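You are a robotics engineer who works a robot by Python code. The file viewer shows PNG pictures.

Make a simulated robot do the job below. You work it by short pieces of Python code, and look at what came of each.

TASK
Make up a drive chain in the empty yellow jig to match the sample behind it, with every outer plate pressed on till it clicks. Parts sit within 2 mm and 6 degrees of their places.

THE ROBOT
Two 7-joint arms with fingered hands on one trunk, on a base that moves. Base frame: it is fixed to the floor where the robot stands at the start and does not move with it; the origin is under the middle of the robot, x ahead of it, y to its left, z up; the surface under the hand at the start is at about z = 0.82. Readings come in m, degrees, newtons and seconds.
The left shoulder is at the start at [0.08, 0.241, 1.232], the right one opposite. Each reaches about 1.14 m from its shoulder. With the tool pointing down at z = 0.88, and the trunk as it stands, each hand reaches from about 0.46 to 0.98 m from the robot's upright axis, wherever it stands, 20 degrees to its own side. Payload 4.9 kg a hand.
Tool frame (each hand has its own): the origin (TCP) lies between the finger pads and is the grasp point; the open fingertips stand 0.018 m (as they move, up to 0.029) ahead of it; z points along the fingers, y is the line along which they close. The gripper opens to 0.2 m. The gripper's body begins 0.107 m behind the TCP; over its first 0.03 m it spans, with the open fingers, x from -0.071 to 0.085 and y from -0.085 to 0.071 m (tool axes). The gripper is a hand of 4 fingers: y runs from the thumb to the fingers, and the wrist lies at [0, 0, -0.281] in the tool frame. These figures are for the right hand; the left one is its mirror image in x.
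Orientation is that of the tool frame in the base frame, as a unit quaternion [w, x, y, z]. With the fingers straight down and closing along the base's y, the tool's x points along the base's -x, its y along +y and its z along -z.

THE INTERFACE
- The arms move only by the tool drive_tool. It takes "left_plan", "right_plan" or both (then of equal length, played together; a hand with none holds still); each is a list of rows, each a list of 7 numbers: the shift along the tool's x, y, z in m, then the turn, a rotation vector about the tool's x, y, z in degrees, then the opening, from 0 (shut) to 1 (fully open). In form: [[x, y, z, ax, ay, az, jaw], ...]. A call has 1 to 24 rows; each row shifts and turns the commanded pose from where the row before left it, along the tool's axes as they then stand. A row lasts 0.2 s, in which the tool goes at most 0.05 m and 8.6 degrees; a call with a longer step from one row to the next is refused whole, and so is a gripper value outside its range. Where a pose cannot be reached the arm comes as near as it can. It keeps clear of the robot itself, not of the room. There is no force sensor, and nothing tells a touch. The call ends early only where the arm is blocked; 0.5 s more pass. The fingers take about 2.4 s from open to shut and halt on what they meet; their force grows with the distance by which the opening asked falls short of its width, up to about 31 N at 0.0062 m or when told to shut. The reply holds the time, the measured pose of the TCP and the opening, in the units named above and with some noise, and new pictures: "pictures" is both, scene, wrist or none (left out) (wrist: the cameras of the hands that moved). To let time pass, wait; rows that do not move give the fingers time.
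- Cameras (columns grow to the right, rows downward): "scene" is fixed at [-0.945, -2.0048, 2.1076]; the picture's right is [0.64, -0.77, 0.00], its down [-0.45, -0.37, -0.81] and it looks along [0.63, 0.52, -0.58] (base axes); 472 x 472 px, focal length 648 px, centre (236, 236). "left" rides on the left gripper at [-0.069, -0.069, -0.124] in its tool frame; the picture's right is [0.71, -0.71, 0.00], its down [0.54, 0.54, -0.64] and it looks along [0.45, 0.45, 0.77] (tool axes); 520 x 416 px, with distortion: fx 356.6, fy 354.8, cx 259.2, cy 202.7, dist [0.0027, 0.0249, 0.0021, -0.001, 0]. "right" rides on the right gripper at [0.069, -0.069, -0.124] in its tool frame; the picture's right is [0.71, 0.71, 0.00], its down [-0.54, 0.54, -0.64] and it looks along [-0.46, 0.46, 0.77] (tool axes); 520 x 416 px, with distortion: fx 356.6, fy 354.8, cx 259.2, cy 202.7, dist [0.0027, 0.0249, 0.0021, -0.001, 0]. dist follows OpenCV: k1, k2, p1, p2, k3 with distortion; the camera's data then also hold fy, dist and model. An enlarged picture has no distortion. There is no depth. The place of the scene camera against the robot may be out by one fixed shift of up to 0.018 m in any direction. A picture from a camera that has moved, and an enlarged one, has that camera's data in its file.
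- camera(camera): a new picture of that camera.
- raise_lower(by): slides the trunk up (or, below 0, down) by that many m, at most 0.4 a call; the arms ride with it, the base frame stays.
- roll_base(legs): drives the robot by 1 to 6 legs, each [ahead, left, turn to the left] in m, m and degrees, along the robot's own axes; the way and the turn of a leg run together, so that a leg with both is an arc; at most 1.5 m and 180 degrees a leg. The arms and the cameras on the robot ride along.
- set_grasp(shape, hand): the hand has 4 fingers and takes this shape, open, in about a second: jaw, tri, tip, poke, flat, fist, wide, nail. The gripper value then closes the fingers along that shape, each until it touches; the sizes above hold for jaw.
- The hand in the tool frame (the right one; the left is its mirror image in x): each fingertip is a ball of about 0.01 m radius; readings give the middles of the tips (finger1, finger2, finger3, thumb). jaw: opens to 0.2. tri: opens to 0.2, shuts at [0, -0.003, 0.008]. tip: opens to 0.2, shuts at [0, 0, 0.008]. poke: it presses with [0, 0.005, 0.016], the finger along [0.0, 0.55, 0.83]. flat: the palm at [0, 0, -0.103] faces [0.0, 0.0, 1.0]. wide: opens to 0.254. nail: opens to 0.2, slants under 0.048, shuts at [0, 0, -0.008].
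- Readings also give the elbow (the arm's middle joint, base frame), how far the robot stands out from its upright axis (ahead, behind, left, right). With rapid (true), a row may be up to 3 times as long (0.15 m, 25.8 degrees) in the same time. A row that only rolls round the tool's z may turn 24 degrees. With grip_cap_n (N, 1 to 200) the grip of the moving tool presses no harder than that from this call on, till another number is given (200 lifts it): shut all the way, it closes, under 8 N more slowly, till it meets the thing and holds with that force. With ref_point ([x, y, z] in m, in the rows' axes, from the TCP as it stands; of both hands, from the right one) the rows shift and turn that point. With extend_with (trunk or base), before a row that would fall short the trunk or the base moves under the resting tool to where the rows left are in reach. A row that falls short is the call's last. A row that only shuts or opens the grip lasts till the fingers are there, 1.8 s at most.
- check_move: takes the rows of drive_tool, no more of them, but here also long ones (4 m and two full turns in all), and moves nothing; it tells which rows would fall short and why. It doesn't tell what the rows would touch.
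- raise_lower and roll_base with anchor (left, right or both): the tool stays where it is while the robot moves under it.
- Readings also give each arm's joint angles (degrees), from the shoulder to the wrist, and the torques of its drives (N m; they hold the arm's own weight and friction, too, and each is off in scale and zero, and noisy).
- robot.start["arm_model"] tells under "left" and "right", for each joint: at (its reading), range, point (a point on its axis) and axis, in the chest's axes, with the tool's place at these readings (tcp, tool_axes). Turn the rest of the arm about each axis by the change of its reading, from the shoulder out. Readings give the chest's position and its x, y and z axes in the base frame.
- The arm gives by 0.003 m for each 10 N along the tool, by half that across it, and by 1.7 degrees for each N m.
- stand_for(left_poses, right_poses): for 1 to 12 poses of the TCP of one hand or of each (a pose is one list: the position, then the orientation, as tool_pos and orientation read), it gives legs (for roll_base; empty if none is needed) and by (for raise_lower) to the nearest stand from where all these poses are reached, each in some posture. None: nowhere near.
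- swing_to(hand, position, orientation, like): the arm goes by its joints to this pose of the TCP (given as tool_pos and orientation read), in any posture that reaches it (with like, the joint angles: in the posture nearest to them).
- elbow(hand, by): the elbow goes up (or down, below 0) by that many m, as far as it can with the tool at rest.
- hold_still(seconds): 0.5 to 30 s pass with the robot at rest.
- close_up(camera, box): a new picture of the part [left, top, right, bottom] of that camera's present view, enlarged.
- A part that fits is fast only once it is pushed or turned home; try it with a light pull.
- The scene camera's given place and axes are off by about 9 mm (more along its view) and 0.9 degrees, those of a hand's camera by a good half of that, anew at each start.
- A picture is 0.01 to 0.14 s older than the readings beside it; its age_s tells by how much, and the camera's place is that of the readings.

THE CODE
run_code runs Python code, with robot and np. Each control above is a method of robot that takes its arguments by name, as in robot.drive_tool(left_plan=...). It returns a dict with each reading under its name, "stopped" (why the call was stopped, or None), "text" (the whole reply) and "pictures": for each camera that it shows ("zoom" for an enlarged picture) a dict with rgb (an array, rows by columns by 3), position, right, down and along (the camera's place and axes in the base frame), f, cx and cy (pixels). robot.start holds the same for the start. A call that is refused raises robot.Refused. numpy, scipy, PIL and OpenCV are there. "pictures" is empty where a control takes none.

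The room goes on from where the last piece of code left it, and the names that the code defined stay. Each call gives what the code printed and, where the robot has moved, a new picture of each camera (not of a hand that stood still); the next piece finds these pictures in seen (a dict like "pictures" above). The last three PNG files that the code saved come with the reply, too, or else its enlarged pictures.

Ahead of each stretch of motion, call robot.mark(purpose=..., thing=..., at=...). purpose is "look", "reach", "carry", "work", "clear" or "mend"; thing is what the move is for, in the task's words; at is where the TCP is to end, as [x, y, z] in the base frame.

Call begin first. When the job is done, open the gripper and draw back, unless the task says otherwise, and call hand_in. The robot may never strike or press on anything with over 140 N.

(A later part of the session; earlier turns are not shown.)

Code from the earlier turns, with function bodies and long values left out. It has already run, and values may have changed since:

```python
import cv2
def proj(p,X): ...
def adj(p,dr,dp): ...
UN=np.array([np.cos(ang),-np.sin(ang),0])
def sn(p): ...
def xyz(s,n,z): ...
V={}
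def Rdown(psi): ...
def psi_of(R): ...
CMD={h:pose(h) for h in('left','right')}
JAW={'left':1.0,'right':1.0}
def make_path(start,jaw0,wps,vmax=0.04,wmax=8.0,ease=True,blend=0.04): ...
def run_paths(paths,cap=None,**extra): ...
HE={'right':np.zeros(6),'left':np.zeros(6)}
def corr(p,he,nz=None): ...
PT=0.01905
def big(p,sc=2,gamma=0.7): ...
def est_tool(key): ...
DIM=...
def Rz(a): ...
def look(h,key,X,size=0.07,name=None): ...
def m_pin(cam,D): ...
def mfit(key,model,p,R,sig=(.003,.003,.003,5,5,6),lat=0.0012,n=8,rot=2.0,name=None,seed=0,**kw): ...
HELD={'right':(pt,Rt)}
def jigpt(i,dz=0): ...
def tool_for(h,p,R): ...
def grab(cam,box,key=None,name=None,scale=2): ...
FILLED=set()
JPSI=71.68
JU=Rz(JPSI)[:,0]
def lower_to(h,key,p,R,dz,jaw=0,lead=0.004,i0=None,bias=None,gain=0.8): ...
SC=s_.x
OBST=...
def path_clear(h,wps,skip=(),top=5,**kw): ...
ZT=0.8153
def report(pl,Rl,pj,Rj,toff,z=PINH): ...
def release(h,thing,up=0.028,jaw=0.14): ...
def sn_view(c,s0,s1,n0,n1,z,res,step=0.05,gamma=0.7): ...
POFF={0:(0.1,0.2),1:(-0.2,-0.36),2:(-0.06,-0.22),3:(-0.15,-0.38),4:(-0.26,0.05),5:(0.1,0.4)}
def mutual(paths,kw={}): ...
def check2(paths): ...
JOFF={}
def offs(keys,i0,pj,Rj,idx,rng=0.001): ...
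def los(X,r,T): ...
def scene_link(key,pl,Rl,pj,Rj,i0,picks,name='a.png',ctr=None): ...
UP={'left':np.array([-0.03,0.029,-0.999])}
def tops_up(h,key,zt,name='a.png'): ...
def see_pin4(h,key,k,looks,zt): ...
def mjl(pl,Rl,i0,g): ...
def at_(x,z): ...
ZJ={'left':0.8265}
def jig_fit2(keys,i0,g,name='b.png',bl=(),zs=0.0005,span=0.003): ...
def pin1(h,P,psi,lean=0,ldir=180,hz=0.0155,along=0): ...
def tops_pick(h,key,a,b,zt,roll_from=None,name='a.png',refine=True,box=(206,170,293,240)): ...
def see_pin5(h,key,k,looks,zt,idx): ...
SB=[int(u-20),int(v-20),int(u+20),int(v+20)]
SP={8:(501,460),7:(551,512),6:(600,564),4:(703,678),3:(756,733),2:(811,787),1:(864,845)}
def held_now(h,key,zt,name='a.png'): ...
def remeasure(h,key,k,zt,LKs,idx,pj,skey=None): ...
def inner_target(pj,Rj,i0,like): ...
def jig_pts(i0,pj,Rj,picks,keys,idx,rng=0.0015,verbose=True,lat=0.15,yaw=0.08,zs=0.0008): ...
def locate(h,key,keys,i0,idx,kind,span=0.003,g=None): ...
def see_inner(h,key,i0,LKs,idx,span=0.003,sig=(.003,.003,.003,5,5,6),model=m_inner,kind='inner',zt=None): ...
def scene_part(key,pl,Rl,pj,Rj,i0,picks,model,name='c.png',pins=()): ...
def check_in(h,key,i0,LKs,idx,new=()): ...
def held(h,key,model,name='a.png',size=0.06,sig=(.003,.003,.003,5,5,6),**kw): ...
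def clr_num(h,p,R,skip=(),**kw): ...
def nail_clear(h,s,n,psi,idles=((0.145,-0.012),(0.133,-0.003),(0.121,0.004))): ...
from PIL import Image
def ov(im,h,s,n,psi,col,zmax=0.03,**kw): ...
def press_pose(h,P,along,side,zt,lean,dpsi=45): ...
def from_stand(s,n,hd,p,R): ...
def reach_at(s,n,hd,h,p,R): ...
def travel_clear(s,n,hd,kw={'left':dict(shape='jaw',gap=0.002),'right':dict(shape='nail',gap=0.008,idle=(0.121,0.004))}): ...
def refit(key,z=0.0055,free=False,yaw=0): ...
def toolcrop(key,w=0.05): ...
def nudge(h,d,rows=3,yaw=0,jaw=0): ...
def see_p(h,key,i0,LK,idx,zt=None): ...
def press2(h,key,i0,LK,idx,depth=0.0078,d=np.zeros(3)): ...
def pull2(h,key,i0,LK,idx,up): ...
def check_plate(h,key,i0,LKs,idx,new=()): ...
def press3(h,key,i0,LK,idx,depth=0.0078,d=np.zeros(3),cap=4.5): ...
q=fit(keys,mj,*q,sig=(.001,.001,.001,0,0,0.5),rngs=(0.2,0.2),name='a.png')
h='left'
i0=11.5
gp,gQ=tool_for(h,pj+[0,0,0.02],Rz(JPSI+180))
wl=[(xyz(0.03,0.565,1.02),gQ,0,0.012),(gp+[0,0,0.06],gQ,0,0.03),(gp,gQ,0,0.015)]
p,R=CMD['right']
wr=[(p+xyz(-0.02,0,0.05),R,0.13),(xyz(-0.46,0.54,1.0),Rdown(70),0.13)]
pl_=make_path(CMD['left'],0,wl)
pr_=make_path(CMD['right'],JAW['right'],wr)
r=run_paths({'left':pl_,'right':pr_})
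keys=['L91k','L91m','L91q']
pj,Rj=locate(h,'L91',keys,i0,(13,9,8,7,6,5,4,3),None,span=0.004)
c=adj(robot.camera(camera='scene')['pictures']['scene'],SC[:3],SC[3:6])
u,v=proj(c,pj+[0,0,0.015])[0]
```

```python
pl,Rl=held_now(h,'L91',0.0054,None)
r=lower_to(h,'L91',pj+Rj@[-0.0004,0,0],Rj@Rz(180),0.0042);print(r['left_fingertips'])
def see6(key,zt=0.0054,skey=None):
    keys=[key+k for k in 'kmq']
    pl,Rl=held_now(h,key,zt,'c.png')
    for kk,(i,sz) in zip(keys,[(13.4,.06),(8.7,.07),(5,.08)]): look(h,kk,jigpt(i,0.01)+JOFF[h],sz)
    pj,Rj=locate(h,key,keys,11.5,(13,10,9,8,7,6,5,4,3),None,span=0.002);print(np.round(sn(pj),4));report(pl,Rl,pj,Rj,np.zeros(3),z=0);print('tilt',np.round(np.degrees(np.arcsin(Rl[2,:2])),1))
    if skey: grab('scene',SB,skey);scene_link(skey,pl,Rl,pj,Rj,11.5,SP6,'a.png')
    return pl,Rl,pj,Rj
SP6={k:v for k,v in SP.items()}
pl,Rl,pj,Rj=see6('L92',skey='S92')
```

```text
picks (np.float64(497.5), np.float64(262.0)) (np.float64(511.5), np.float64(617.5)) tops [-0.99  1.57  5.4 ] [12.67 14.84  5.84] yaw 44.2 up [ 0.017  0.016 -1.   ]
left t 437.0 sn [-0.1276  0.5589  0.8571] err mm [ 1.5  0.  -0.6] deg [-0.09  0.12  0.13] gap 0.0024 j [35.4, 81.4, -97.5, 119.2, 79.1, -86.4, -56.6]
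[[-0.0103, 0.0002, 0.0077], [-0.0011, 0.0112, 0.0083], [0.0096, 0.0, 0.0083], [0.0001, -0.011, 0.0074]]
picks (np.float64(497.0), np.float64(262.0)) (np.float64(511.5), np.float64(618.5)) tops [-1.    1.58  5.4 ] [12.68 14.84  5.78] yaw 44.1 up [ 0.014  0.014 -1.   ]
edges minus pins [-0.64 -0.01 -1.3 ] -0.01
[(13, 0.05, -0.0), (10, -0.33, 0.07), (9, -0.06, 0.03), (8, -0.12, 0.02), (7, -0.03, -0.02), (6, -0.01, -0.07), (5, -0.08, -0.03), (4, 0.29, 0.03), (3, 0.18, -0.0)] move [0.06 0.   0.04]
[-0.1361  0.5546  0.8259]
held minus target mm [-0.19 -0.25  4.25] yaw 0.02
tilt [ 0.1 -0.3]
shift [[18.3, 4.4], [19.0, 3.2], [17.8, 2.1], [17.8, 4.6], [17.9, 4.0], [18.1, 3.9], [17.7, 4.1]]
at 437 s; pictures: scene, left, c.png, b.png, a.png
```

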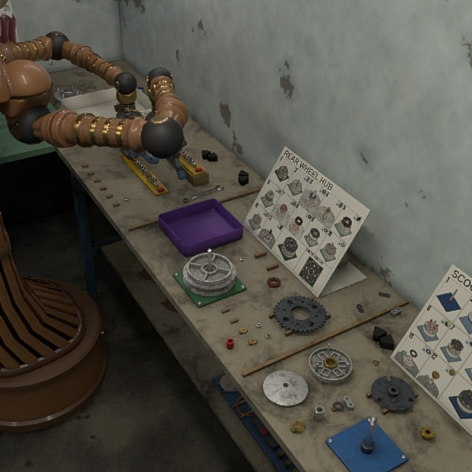

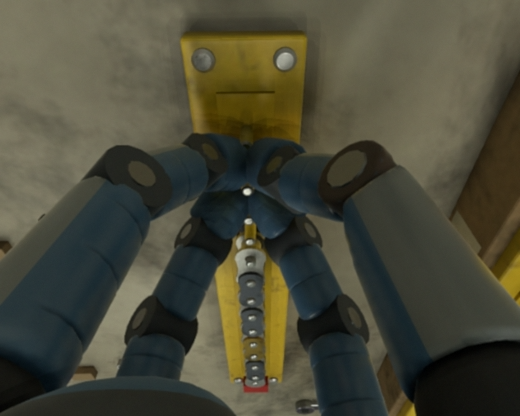

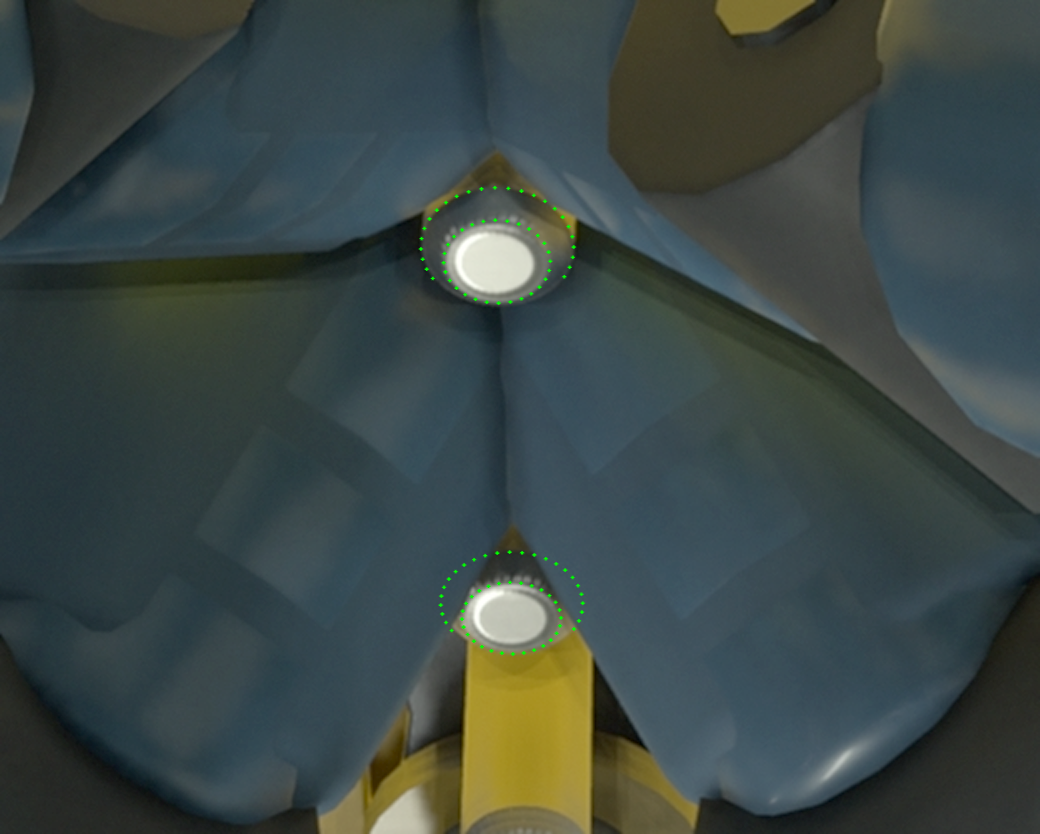

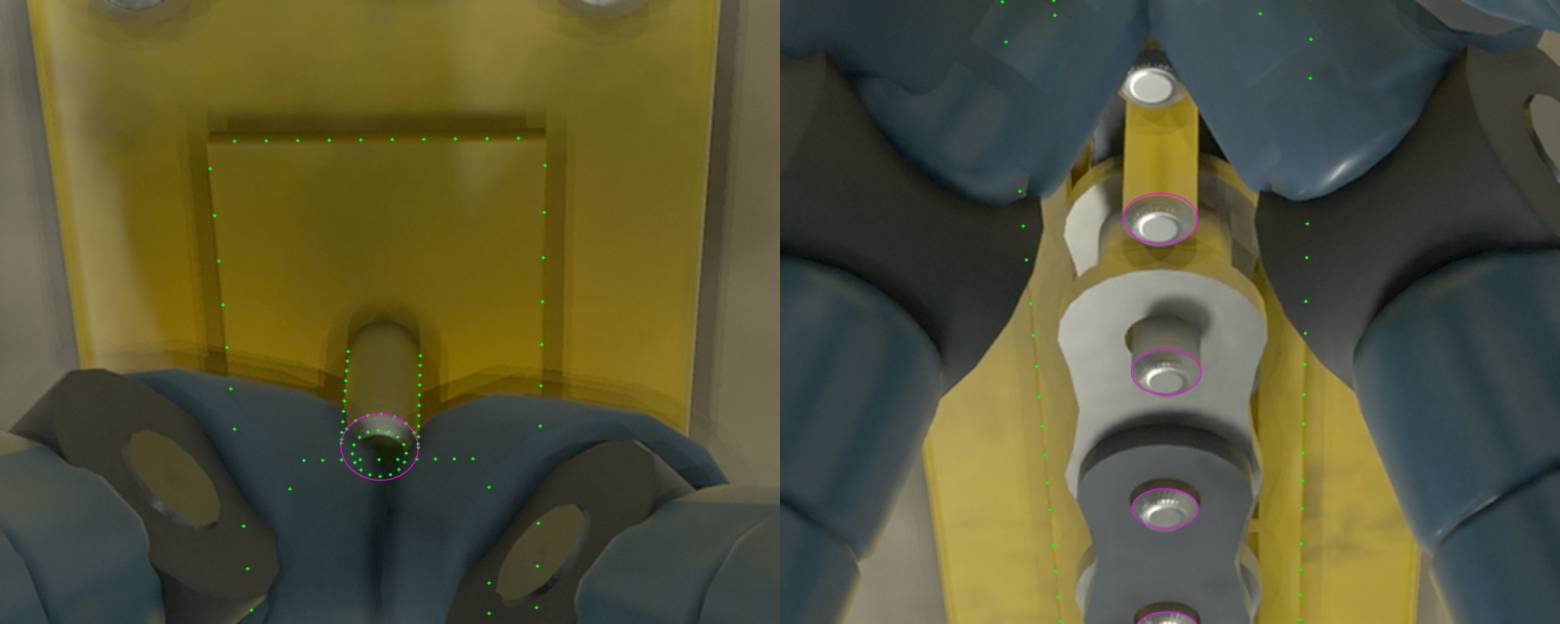

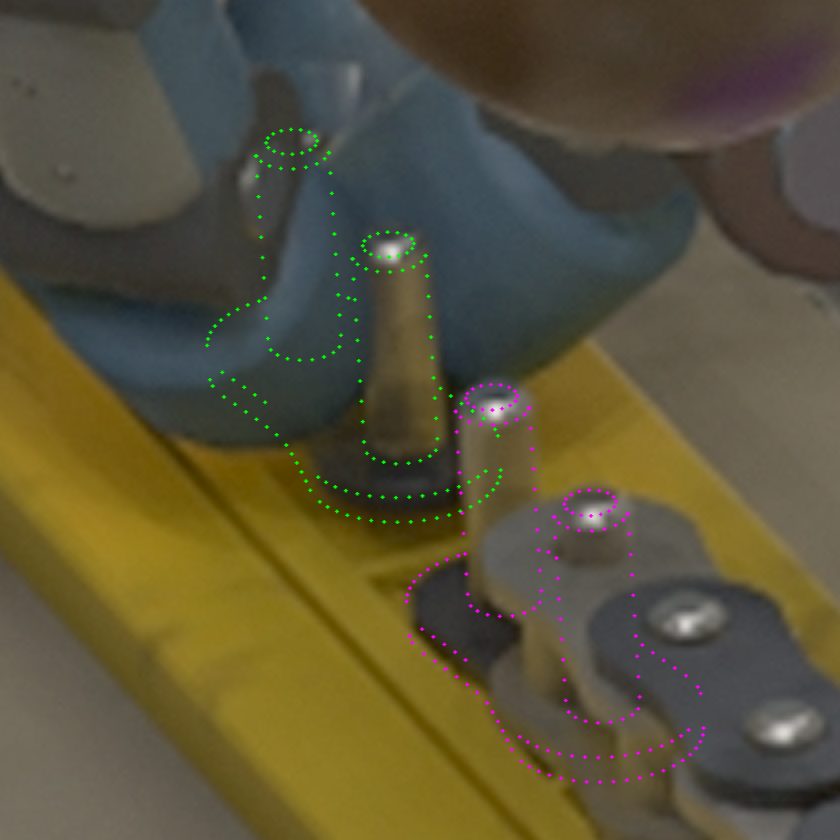

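```python
pl,Rl=held_now(h,'L92',0.0051,None);report(pl,Rl,pj,Rj,np.zeros(3),z=0)
c=scene_link('S92',pl,Rl,pj,Rj,11.5,SP6,'a.png')
ims=[V['S92']['rgb'].astype(float)]+[robot.close_up(camera='scene',box=SB)['pictures']['zoom']['rgb'].astype(float) for _ in range(3)]
avg=np.mean(ims,0);sc=8
im=cv2.resize(avg,None,fx=sc,fy=sc,interpolation=cv2.INTER_CUBIC).clip(0,255);im=np.ascontiguousarray((255*(im/255.)**0.55).astype(np.uint8));raw=im.copy()
def dots(X,col):
    for u,v in proj(c,X): cv2.circle(im,(int((u*sc-.5)*16),int((v*sc-.5)*16)),24,col,-1,cv2.LINE_AA,4)
P,T,ok=m_pin(Rl.T@(c['position']-pl),DIM);dots(P[ok]@Rl.T+pl,(0,255,0))
p2=pj+Rj@np.r_[-2*PT+POFF[10][0]*1e-3,POFF[10][1]*1e-3,0];P,T,ok=m_pin(Rj.T@(c['position']-p2),DIM);dots(P[ok]@Rj.T+p2,(255,0,255))
for k0 in(0,-2*PT):
    L=np.array([[x+k0,y,DIM['pd']] for x in np.linspace(-DIM['pl'],DIM['pl'],20) for y in(-DIM['pw'],DIM['pw'])]+[[x+k0,y,DIM['pd']] for y in np.linspace(-DIM['pw'],DIM['pw'],12) for x in(-DIM['pl'],DIM['pl'])]);dots(L@Rj.T+pj,(0,255,255))
u,v=(proj(c,pj+[0,0,0.006]-JU*0.018)[0]*sc).astype(int)
Image.fromarray(np.hstack([raw[v-380:v+380,u-380:u+380],im[v-380:v+380,u-380:u+380]])).save('a.png')
for nm,d in(('s',JU),('n',UN),('z',np.array([0,0,1.]))): print(nm,np.round((proj(c,pj+d*1e-3)-proj(c,pj))[0]*sc,1))
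```

```text
picks (np.float64(497.0), np.float64(262.0)) (np.float64(511.5), np.float64(618.5)) tops [-1.16  1.41  5.1 ] [12.52 14.67  5.53] yaw 44.1 up [ 0.016  0.016 -1.   ]
held minus target mm [ 0.1  -0.26  4.53] yaw 0.01
shift [[18.3, 4.4], [19.0, 3.2], [17.8, 2.1], [17.8, 4.6], [17.9, 4.0], [18.1, 3.9], [17.7, 4.1]]
s [-10. -11.]
n [22.6 -5.7]
z [ -1.5 -21.2]
at 437 s; pictures: a.png
```

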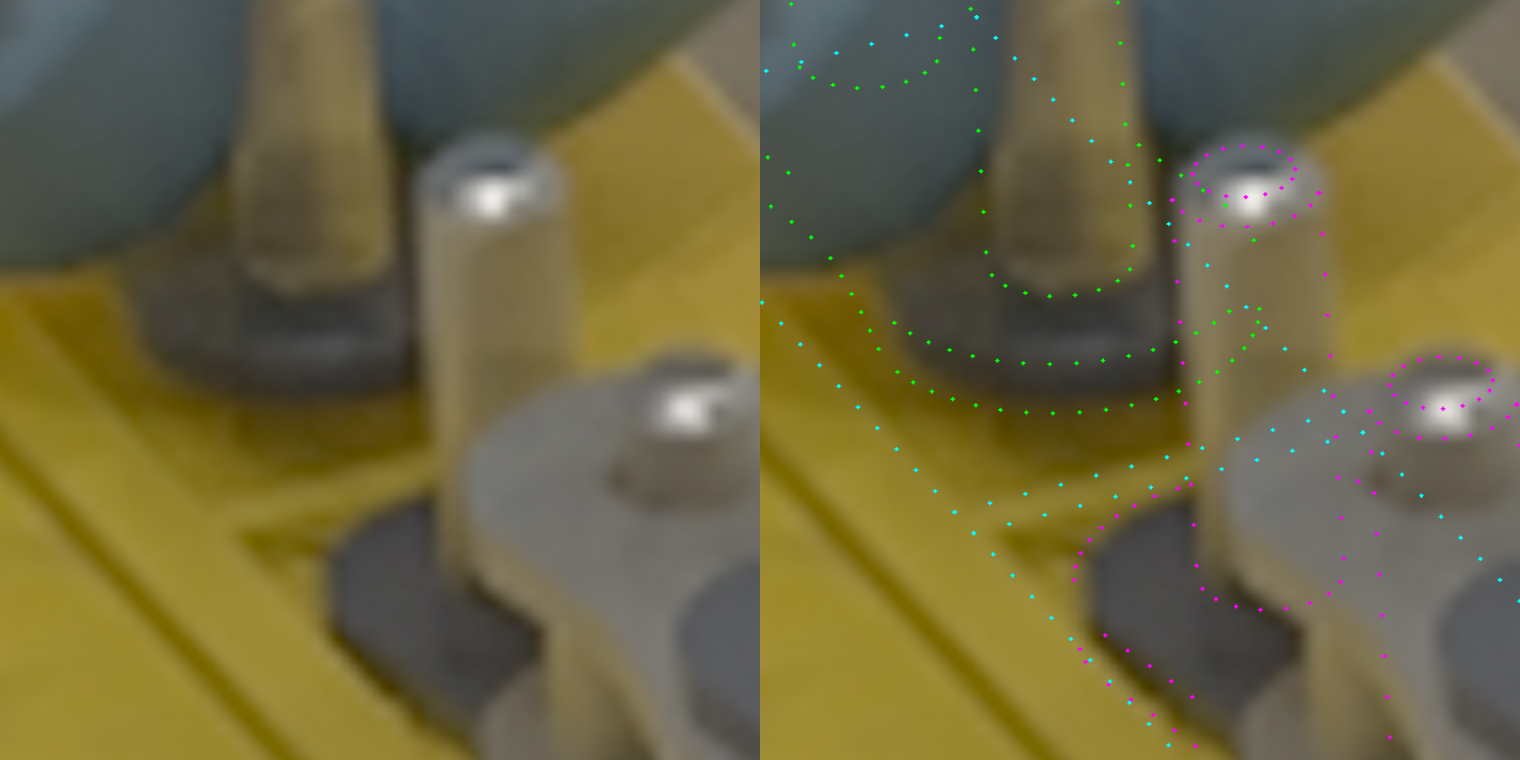

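```python
t_,E_=est_tool('L92');UP[h]=E_.T@(Rl[:,2]-UN*0.023);UP[h]/=np.linalg.norm(UP[h])
nudge(h,Rj@np.array([-0.35,0.7,-1.6])*1e-3)
pl,Rl,pj,Rj=see6('L93',zt=0.0051)
```

```text
left t 437.7 sn [-0.1286  0.5572  0.8553] err mm [ 0.3 -0.2 -0.8] deg [0.01 0.06 0.28] gap 0.0018 j [35.4, 81.3, -97.6, 119.3, 78.9, -86.4, -56.4]
picks (np.float64(492.0), np.float64(256.0)) (np.float64(506.5), np.float64(612.5)) tops [-1.5   1.34  5.1 ] [12.16 14.6   5.58] yaw 44.2 up [ 0.002  0.034 -0.999]
edges minus pins [-0.78 -0.01 -1.27] -0.02
[(13, 0.03, -0.0), (10, -0.24, 0.1), (9, -0.12, -0.05), (8, 0.01, -0.01), (7, -0.01, 0.04), (6, 0.08, 0.01), (5, -0.09, -0.05), (4, 0.28, 0.01)] move [0.08 0.   0.05]
[-0.1371  0.5557  0.826 ]
held minus target mm [-0.46  0.59  2.8 ] yaw -0.04
tilt [-0.1  1. ]
at 438 s; pictures: scene, c.png, b.png
```

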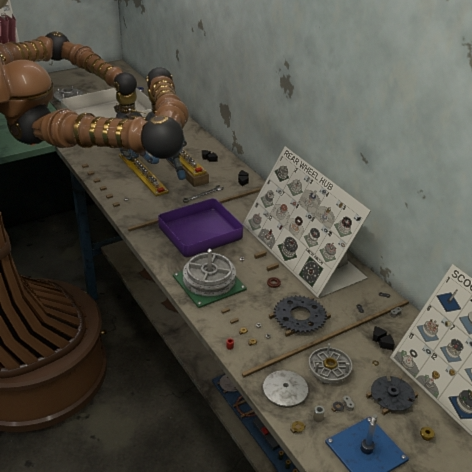

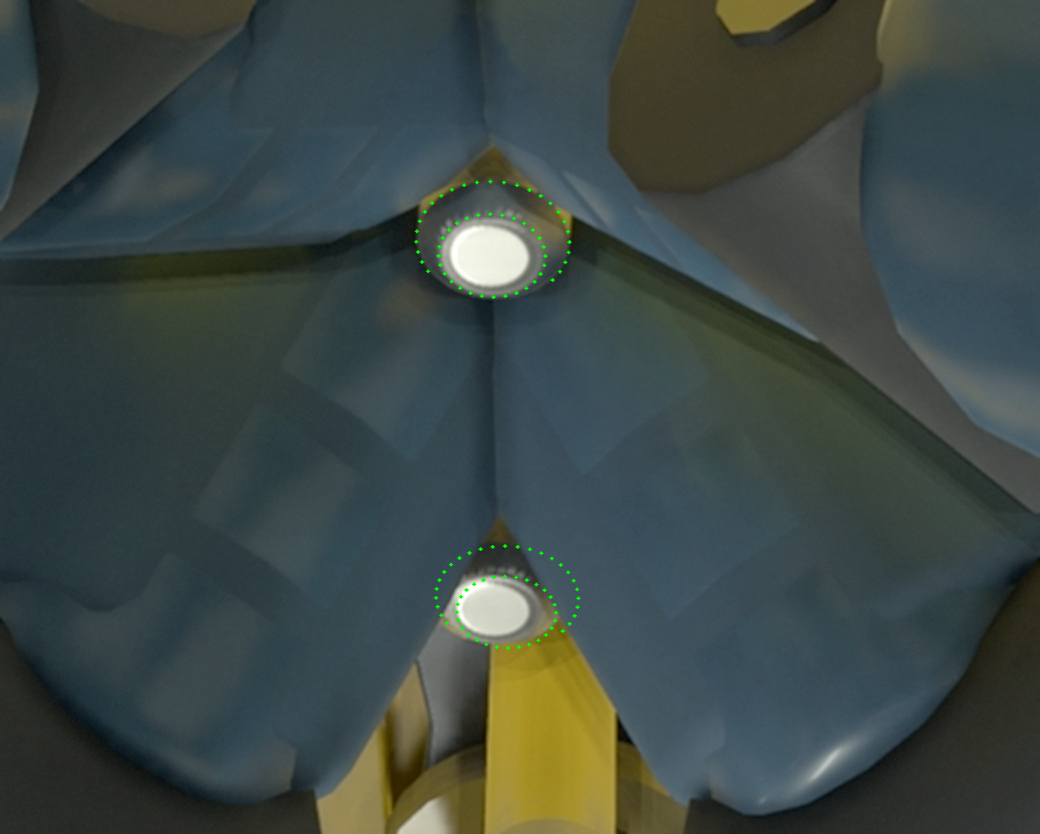

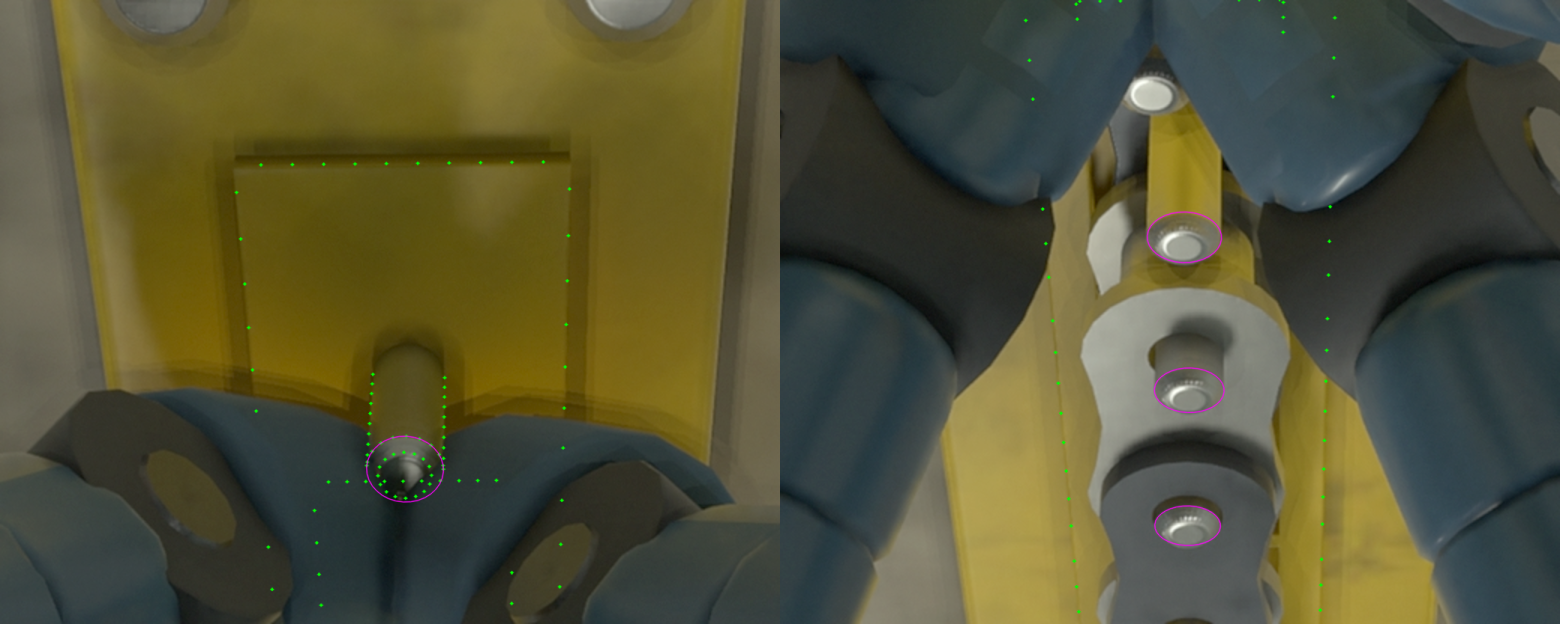

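```python
def scene6(key,pl,Rl,pj,Rj,sh=(9,-2)):
    grab('scene',SB,key);c=scene_link(key,pl,Rl,pj,Rj,11.5,SP6,'a.png');sc=8;c['cx']+=sh[0]/sc;c['cy']+=sh[1]/sc
    avg=np.mean([V[key]['rgb'].astype(float)]+[robot.close_up(camera='scene',box=SB)['pictures']['zoom']['rgb'].astype(float) for _ in range(2)],0)
    im=cv2.resize(avg,None,fx=sc,fy=sc,interpolation=cv2.INTER_CUBIC).clip(0,255);im=np.ascontiguousarray((255*(im/255.)**0.55).astype(np.uint8));raw=im.copy()
    def dots(X,col):
        for u,v in proj(c,X): cv2.circle(im,(int((u*sc-.5)*16),int((v*sc-.5)*16)),24,col,-1,cv2.LINE_AA,4)
    P,T,ok=m_pin(Rl.T@(c['position']-pl),DIM);dots(P[ok]@Rl.T+pl,(0,255,0))
    p2=pj+Rj@np.r_[-2*PT+POFF[10][0]*1e-3,POFF[10][1]*1e-3,0];P,T,ok=m_pin(Rj.T@(c['position']-p2),DIM);dots(P[ok]@Rj.T+p2,(255,0,255))
    for k0 in(0,-2*PT):
        L=np.array([[x+k0,y,DIM['pd']] for x in np.linspace(-DIM['pl'],DIM['pl'],20) for y in(-DIM['pw'],DIM['pw'])]+[[x+k0,y,DIM['pd']] for y in np.linspace(-DIM['pw'],DIM['pw'],12) for x in(-DIM['pl'],DIM['pl'])]);dots(L@Rj.T+pj,(0,255,255))
    u,v=(proj(c,pj+[0,0,0.010]-JU*0.018)[0]*sc).astype(int)
    Image.fromarray(np.hstack([raw[v-450:v+420,u-380:u+380],im[v-450:v+420,u-380:u+380]])).save('a.png')
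tops_pick.last=((489,255),(496,608))
pl,Rl=held_now(h,'L93',0.0051,'c.png');report(pl,Rl,pj,Rj,np.zeros(3),z=0);print('tilt',np.round(np.degrees(np.arcsin(Rl[2,:2])),1))
scene6('S93',pl,Rl,pj,Rj)
```

```text
picks (np.float64(492.0), np.float64(256.0)) (np.float64(502.0), np.float64(602.0)) tops [-1.5   1.34  5.1 ] [12.01 14.73  6.19] yaw 44.7 up [ 0.025  0.057 -0.998]
held minus target mm [0.23 0.68 2.51] yaw -0.64
tilt [-2.  1.]
shift [[14.2, 3.9], [14.9, 2.7], [13.7, 1.6], [13.7, 4.1], [13.8, 3.5], [14.0, 3.4], [13.6, 3.6]]
at 438 s; pictures: c.png, a.png
```

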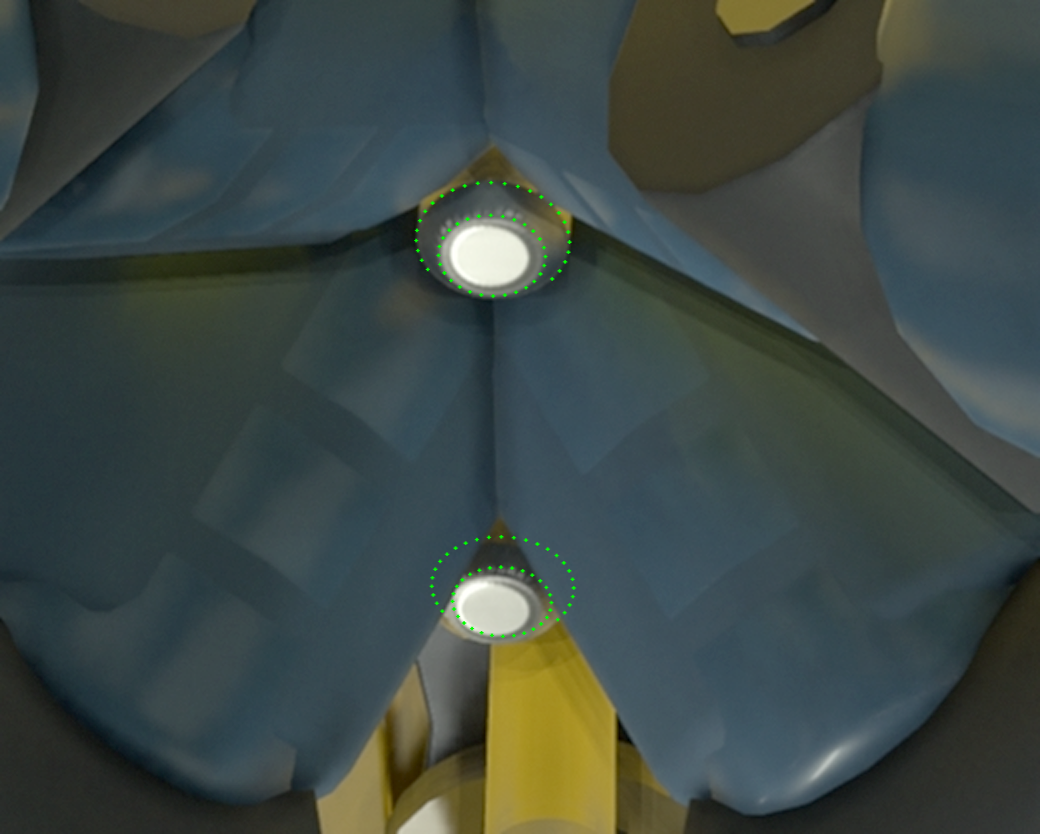

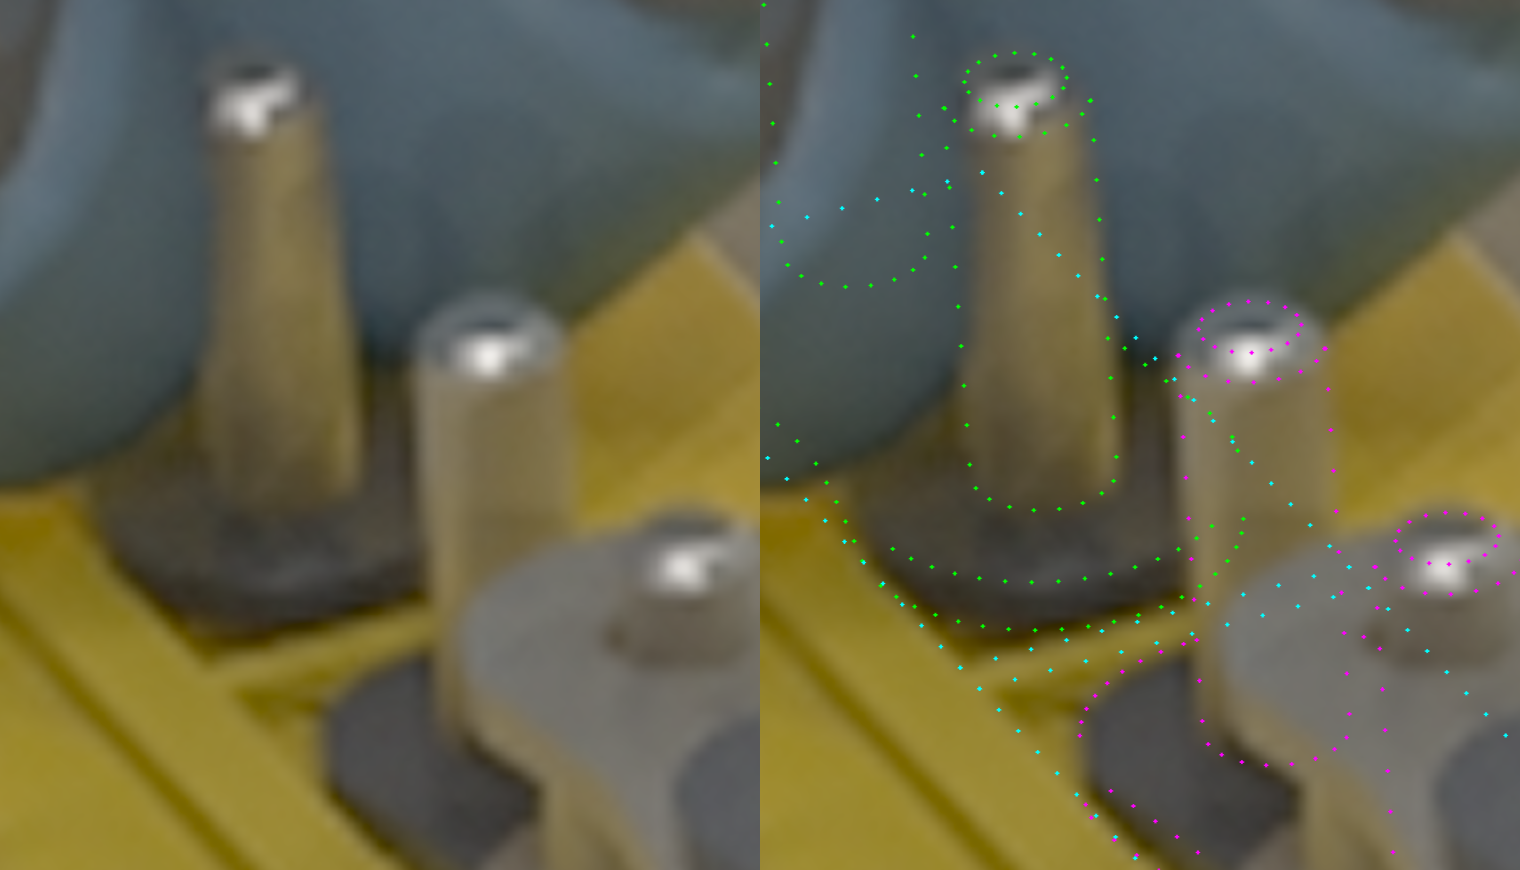

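```python
p,R=CMD[h];d=Rj@np.array([-0.1,-0.5,0])*1e-3
r=run_paths({h:[(p+d-[0,0,z],R,0) for z in (0.0003,0.0012,0.0022,0.0031,0.0031)]});print(r[h+'_fingertips'],r[h+'_joint torques'])
tops_pick.last=((494,258),(502,612))
pl,Rl,pj,Rj=see6('L94',zt=0.0051)
scene6('S94',pl,Rl,pj,Rj)
```

```text
left t 438.8 sn [-0.1275  0.5588  0.8529] err mm [ 1.8  0.6 -0.1] deg [0.01 0.06 0.28] gap 0.0026 j [35.4, 81.1, -97.8, 119.1, 78.7, -86.2, -56.6]
[[-0.0096, 0.0001, 0.0079], [-0.0001, 0.0104, 0.0077], [0.0096, 0.0, 0.0083], [0.0001, -0.011, 0.0074]] [-0.61, 25.39, 16.18, 4.21, -0.01, 0.12, -0.05]
picks (np.float64(499.5), np.float64(264.0)) (np.float64(505.5), np.float64(618.0)) tops [-1.02  1.41  5.1 ] [12.41 14.91  5.66] yaw 45.2 up [ 0.005  0.037 -0.999]
edges minus pins [-0.94 -0.08 -1.39] -0.06
[(13, 0.03, 0.06), (10, -0.32, -0.01), (9, -0.22, -0.09), (8, 0.0, -0.01), (7, 0.0, 0.0), (6, 0.08, -0.02), (5, -0.11, -0.01), (4, 0.19, 0.04)] move [ 0.02  0.04 -0.  ]
[-0.1375  0.556   0.8261]
held minus target mm [-0.62 -0.48  0.22] yaw -1.07
tilt [-0.4  1. ]
shift [[12.6, 4.1], [13.2, 2.9], [12.0, 1.8], [11.9, 4.3], [11.9, 3.7], [12.1, 3.6], [11.6, 3.8]]
at 439 s; pictures: scene, c.png, b.png, a.png
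```

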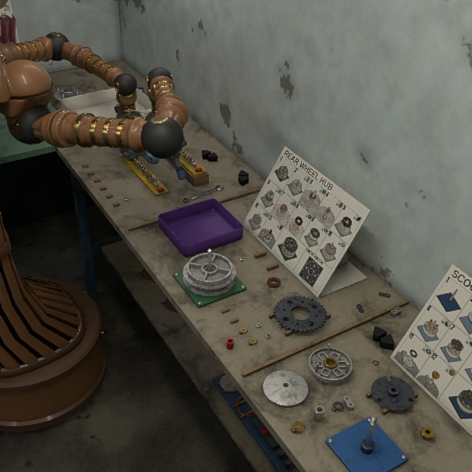

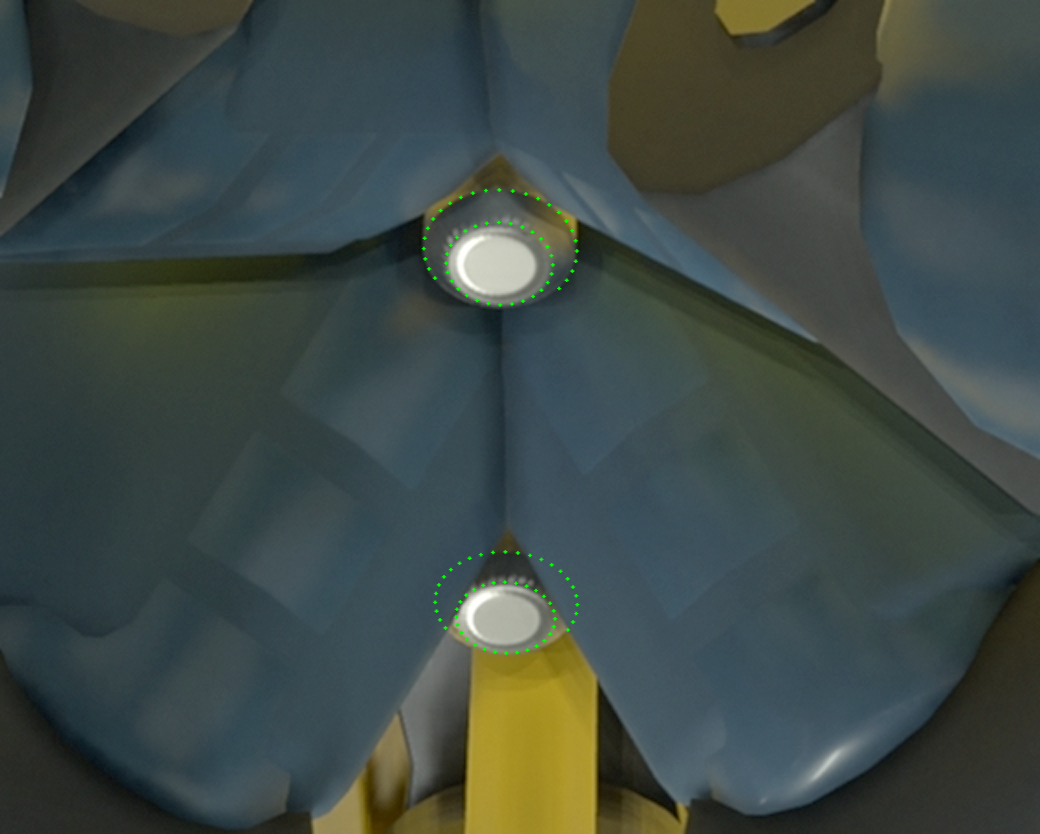

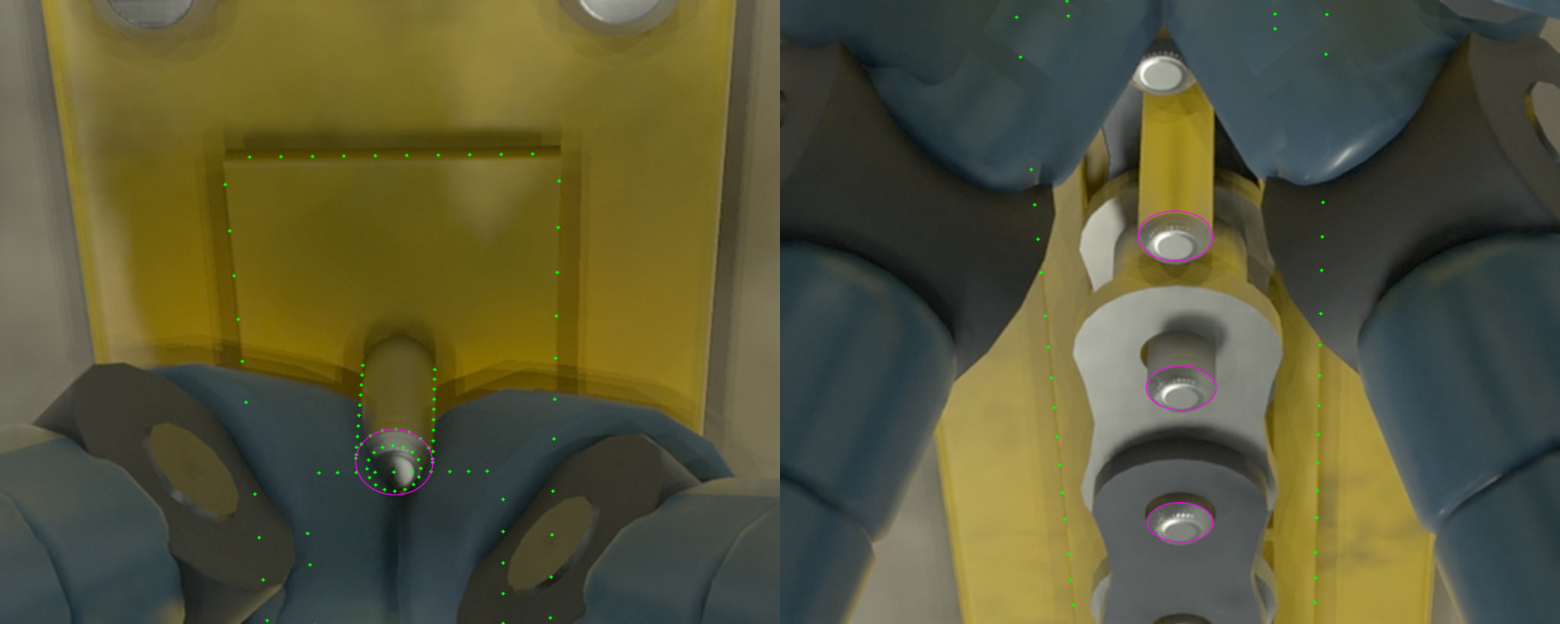

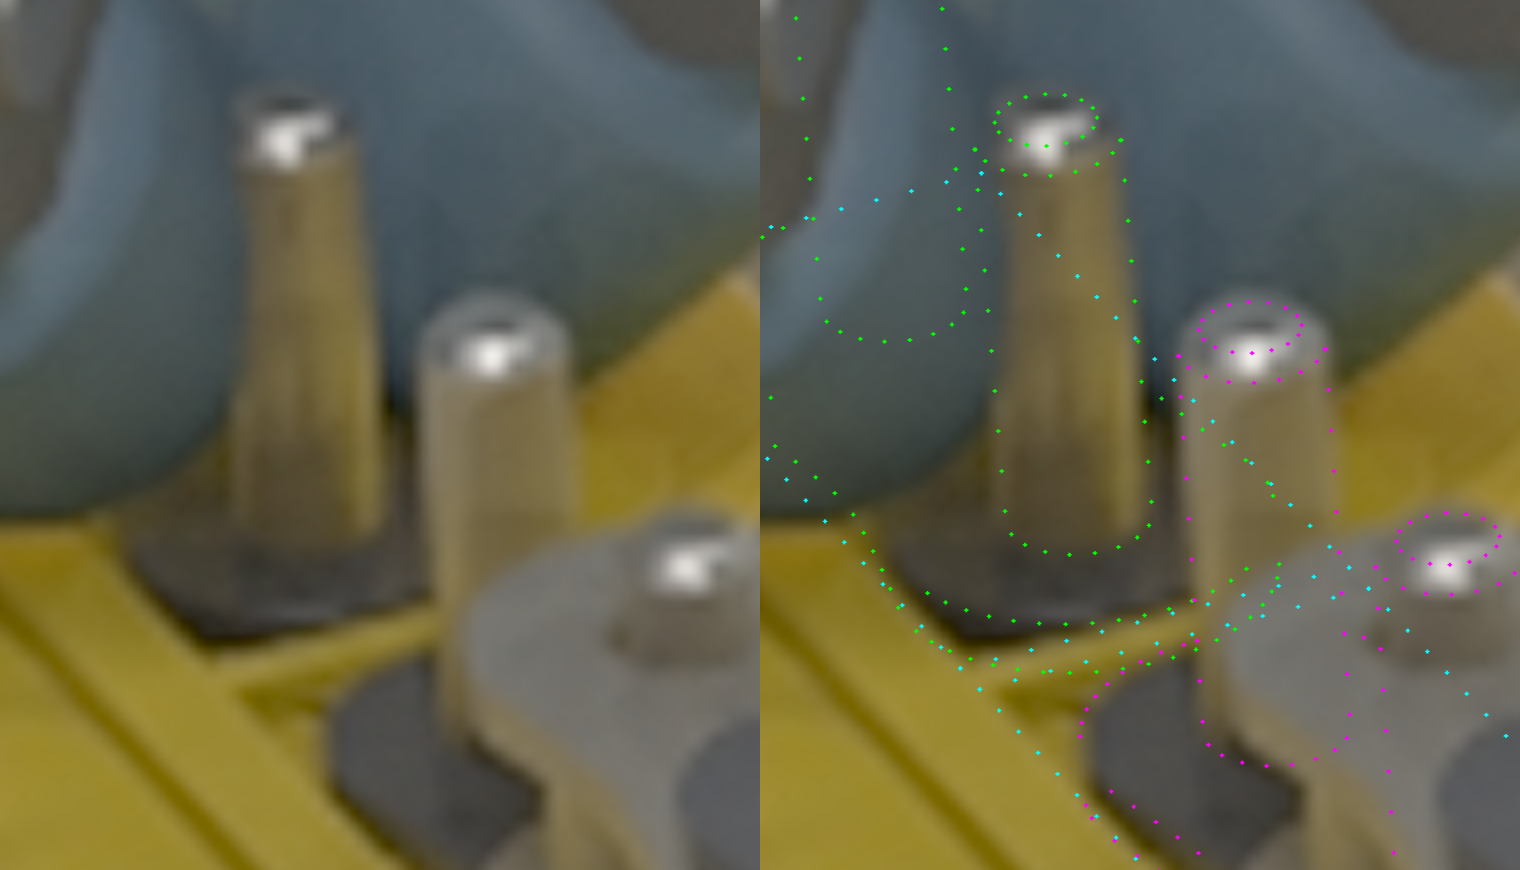

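```python
r=release(h,'pin link',up=0.034,jaw=0.11);FILLED.add(6);POFF[11]=(-.4,0);POFF[12]=(-.4,-.3)
keys=['L95k','L95m','L95q'];look(h,'L95',jigpt(11.5,0.012)+JOFF[h],0.07)
for kk,(i,sz) in zip(keys,[(13.2,.06),(9,.07),(5,.08)]): look(h,kk,jigpt(i,0.01)+JOFF[h],sz)
pj,Rj=locate(h,'L95',keys,11.5,(13,10,9,8,7,6,5,4,3),None,span=0.002)
pl,Rl=mfit('L95',m_pin,pj,Rj,sig=(.001,.001,.001,3,3,3),name='a.png',coarse=0.001);print('seat',np.round(Rj.T@(pl-pj)*1e3,2),'yaw %.1f'%(psi_of(Rl)-psi_of(Rj)))
o_=offs(['L95']+keys,11.5,pj,Rj,(9,10,11,12,13),rng=0.0012)
```

```text
left t 441.0 sn [-0.127   0.5585  0.8861] err mm [ 1.7  1.1 -0.9] deg [-0.09  0.13  0.28] gap 0.0224 j [35.5, 82.9, -94.6, 120.2, 81.8, -88.3, -56.2]
edges minus pins [-0.55 -0.01 -1.07] 0.01
[(13, 0.02, -0.01), (10, -0.19, 0.04), (9, -0.04, -0.03), (8, 0.11, 0.08), (7, -0.0, 0.04), (6, 0.02, -0.02), (5, 0.02, -0.02), (4, -0.04, -0.04)] move [0.01 0.   0.  ]
score 0.63 fit ['L95'] sn [-0.1369  0.5562  0.8275] psi 70.89 tilt [ 0.9 -0.2] inl 122/153 sd [0.07 0.17 0.28 0.25 0.15 0.11] {}
seat [ 0.12 -0.07  0.23] yaw -1.1
L95 {9: (-0.6, -0.42), 10: (-0.75, -0.36), 11: (-0.02, 0.19), 12: (-0.19, -0.17), 13: (-0.06, -0.02)}
at 441 s; pictures: scene, left, b.png, a.png
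```

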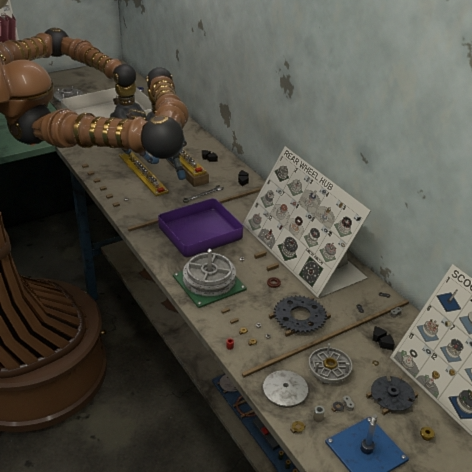

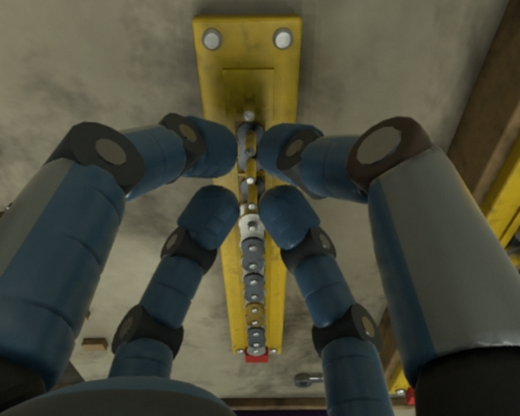

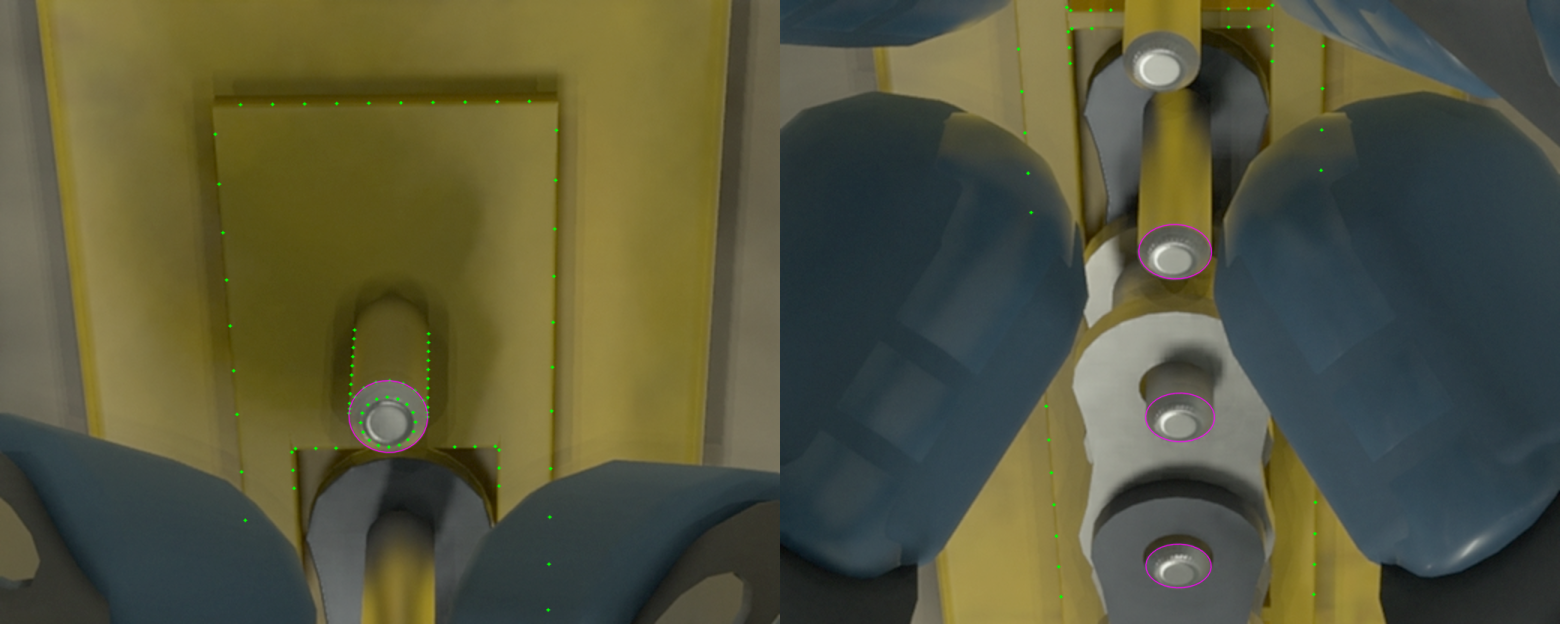

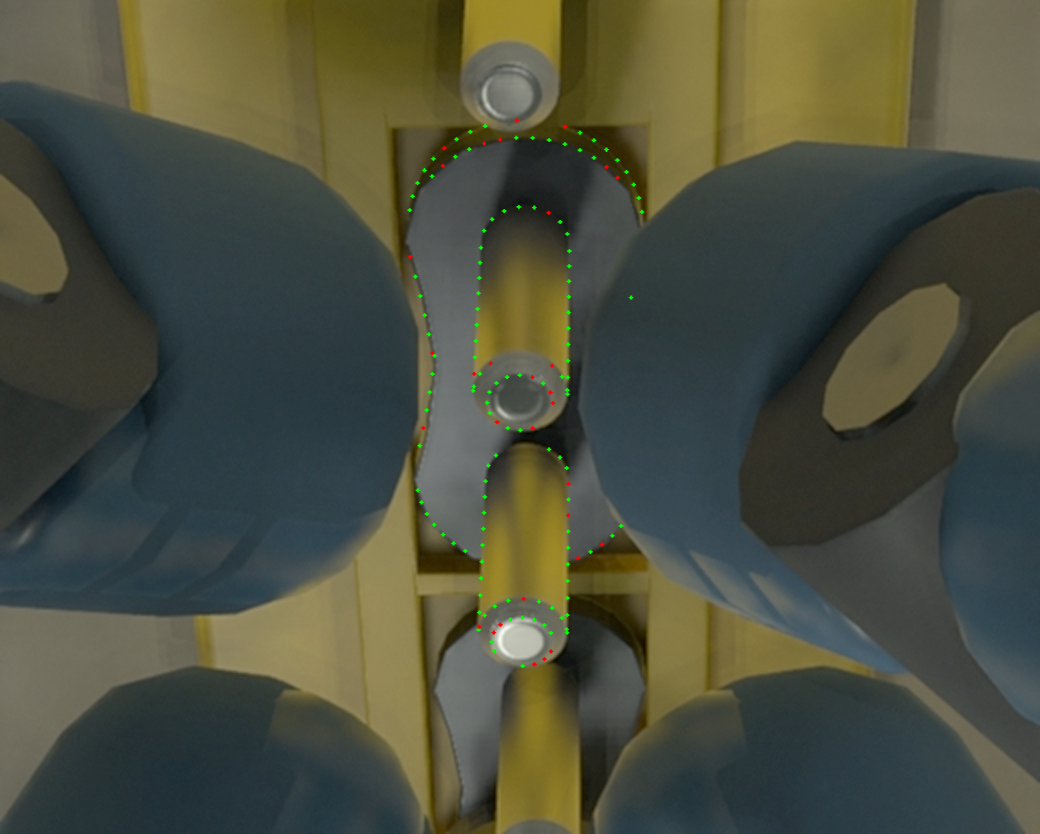

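```python
POFF.update({9:(-.6,-.42),10:(-.65,-.38),11:(-.08,.2),12:(-.15,-.17)})
s0,s1,n0,n1,res=-1.60,-0.95,0.45,0.97,0.00065
a=sn_view(corr(V['R66_n'],HE['right']),s0,s1,n0,n1,ZT+0.003,res)
Image.fromarray(a).save('a.png')
Image.fromarray(big(V['R66'])).save('b.png')
res=0.002;S_,N_=np.meshgrid(np.arange(s1,s0,-res),np.arange(n1,n0,-res));Hh=np.zeros(S_.shape)
for z in np.arange(0.003,0.4,0.002):
    P=np.c_[S_.ravel(),N_.ravel(),np.full(S_.size,ZT+z)]
    d=np.min([f(P) for k,f in OBST.items()],0).reshape(S_.shape);Hh[d<=0.0015]=z
im=cv2.applyColorMap(np.clip(np.sqrt(Hh/0.4)*255,0,255).astype(np.uint8),cv2.COLORMAP_JET)[...,::-1].copy()
im=cv2.resize(im,(a.shape[1],a.shape[0]),interpolation=cv2.INTER_NEAREST)
Image.fromarray((0.5*im+0.5*a).astype(np.uint8)).save('c.png');print(list(OBST))
```

```text
['wall', 'poster', 'poster leg', 'poster2', 'purple', 'white', 'sample', 'sample chain', 'jig', 'jig pins', 'strip', 'rubber2', 'rubber1', 'rubber0', 'bush', 'bear', 'spacer', 'wrench', 'block0', 'block1', 'block2', 'block3', 'block4', 'block5', 'rag', 'cloths', 'bear2', 'flange', 'hub', 'axle', 'hubplate', 'rest1', 'rest2', 'nut1', 'nut2', 'nut3', 'nut4', 'sleeve', 'strip2', 'sprocket', 'wheel', 'disc', 'rubber3']
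at 441 s; pictures: a.png, b.png, c.png
```

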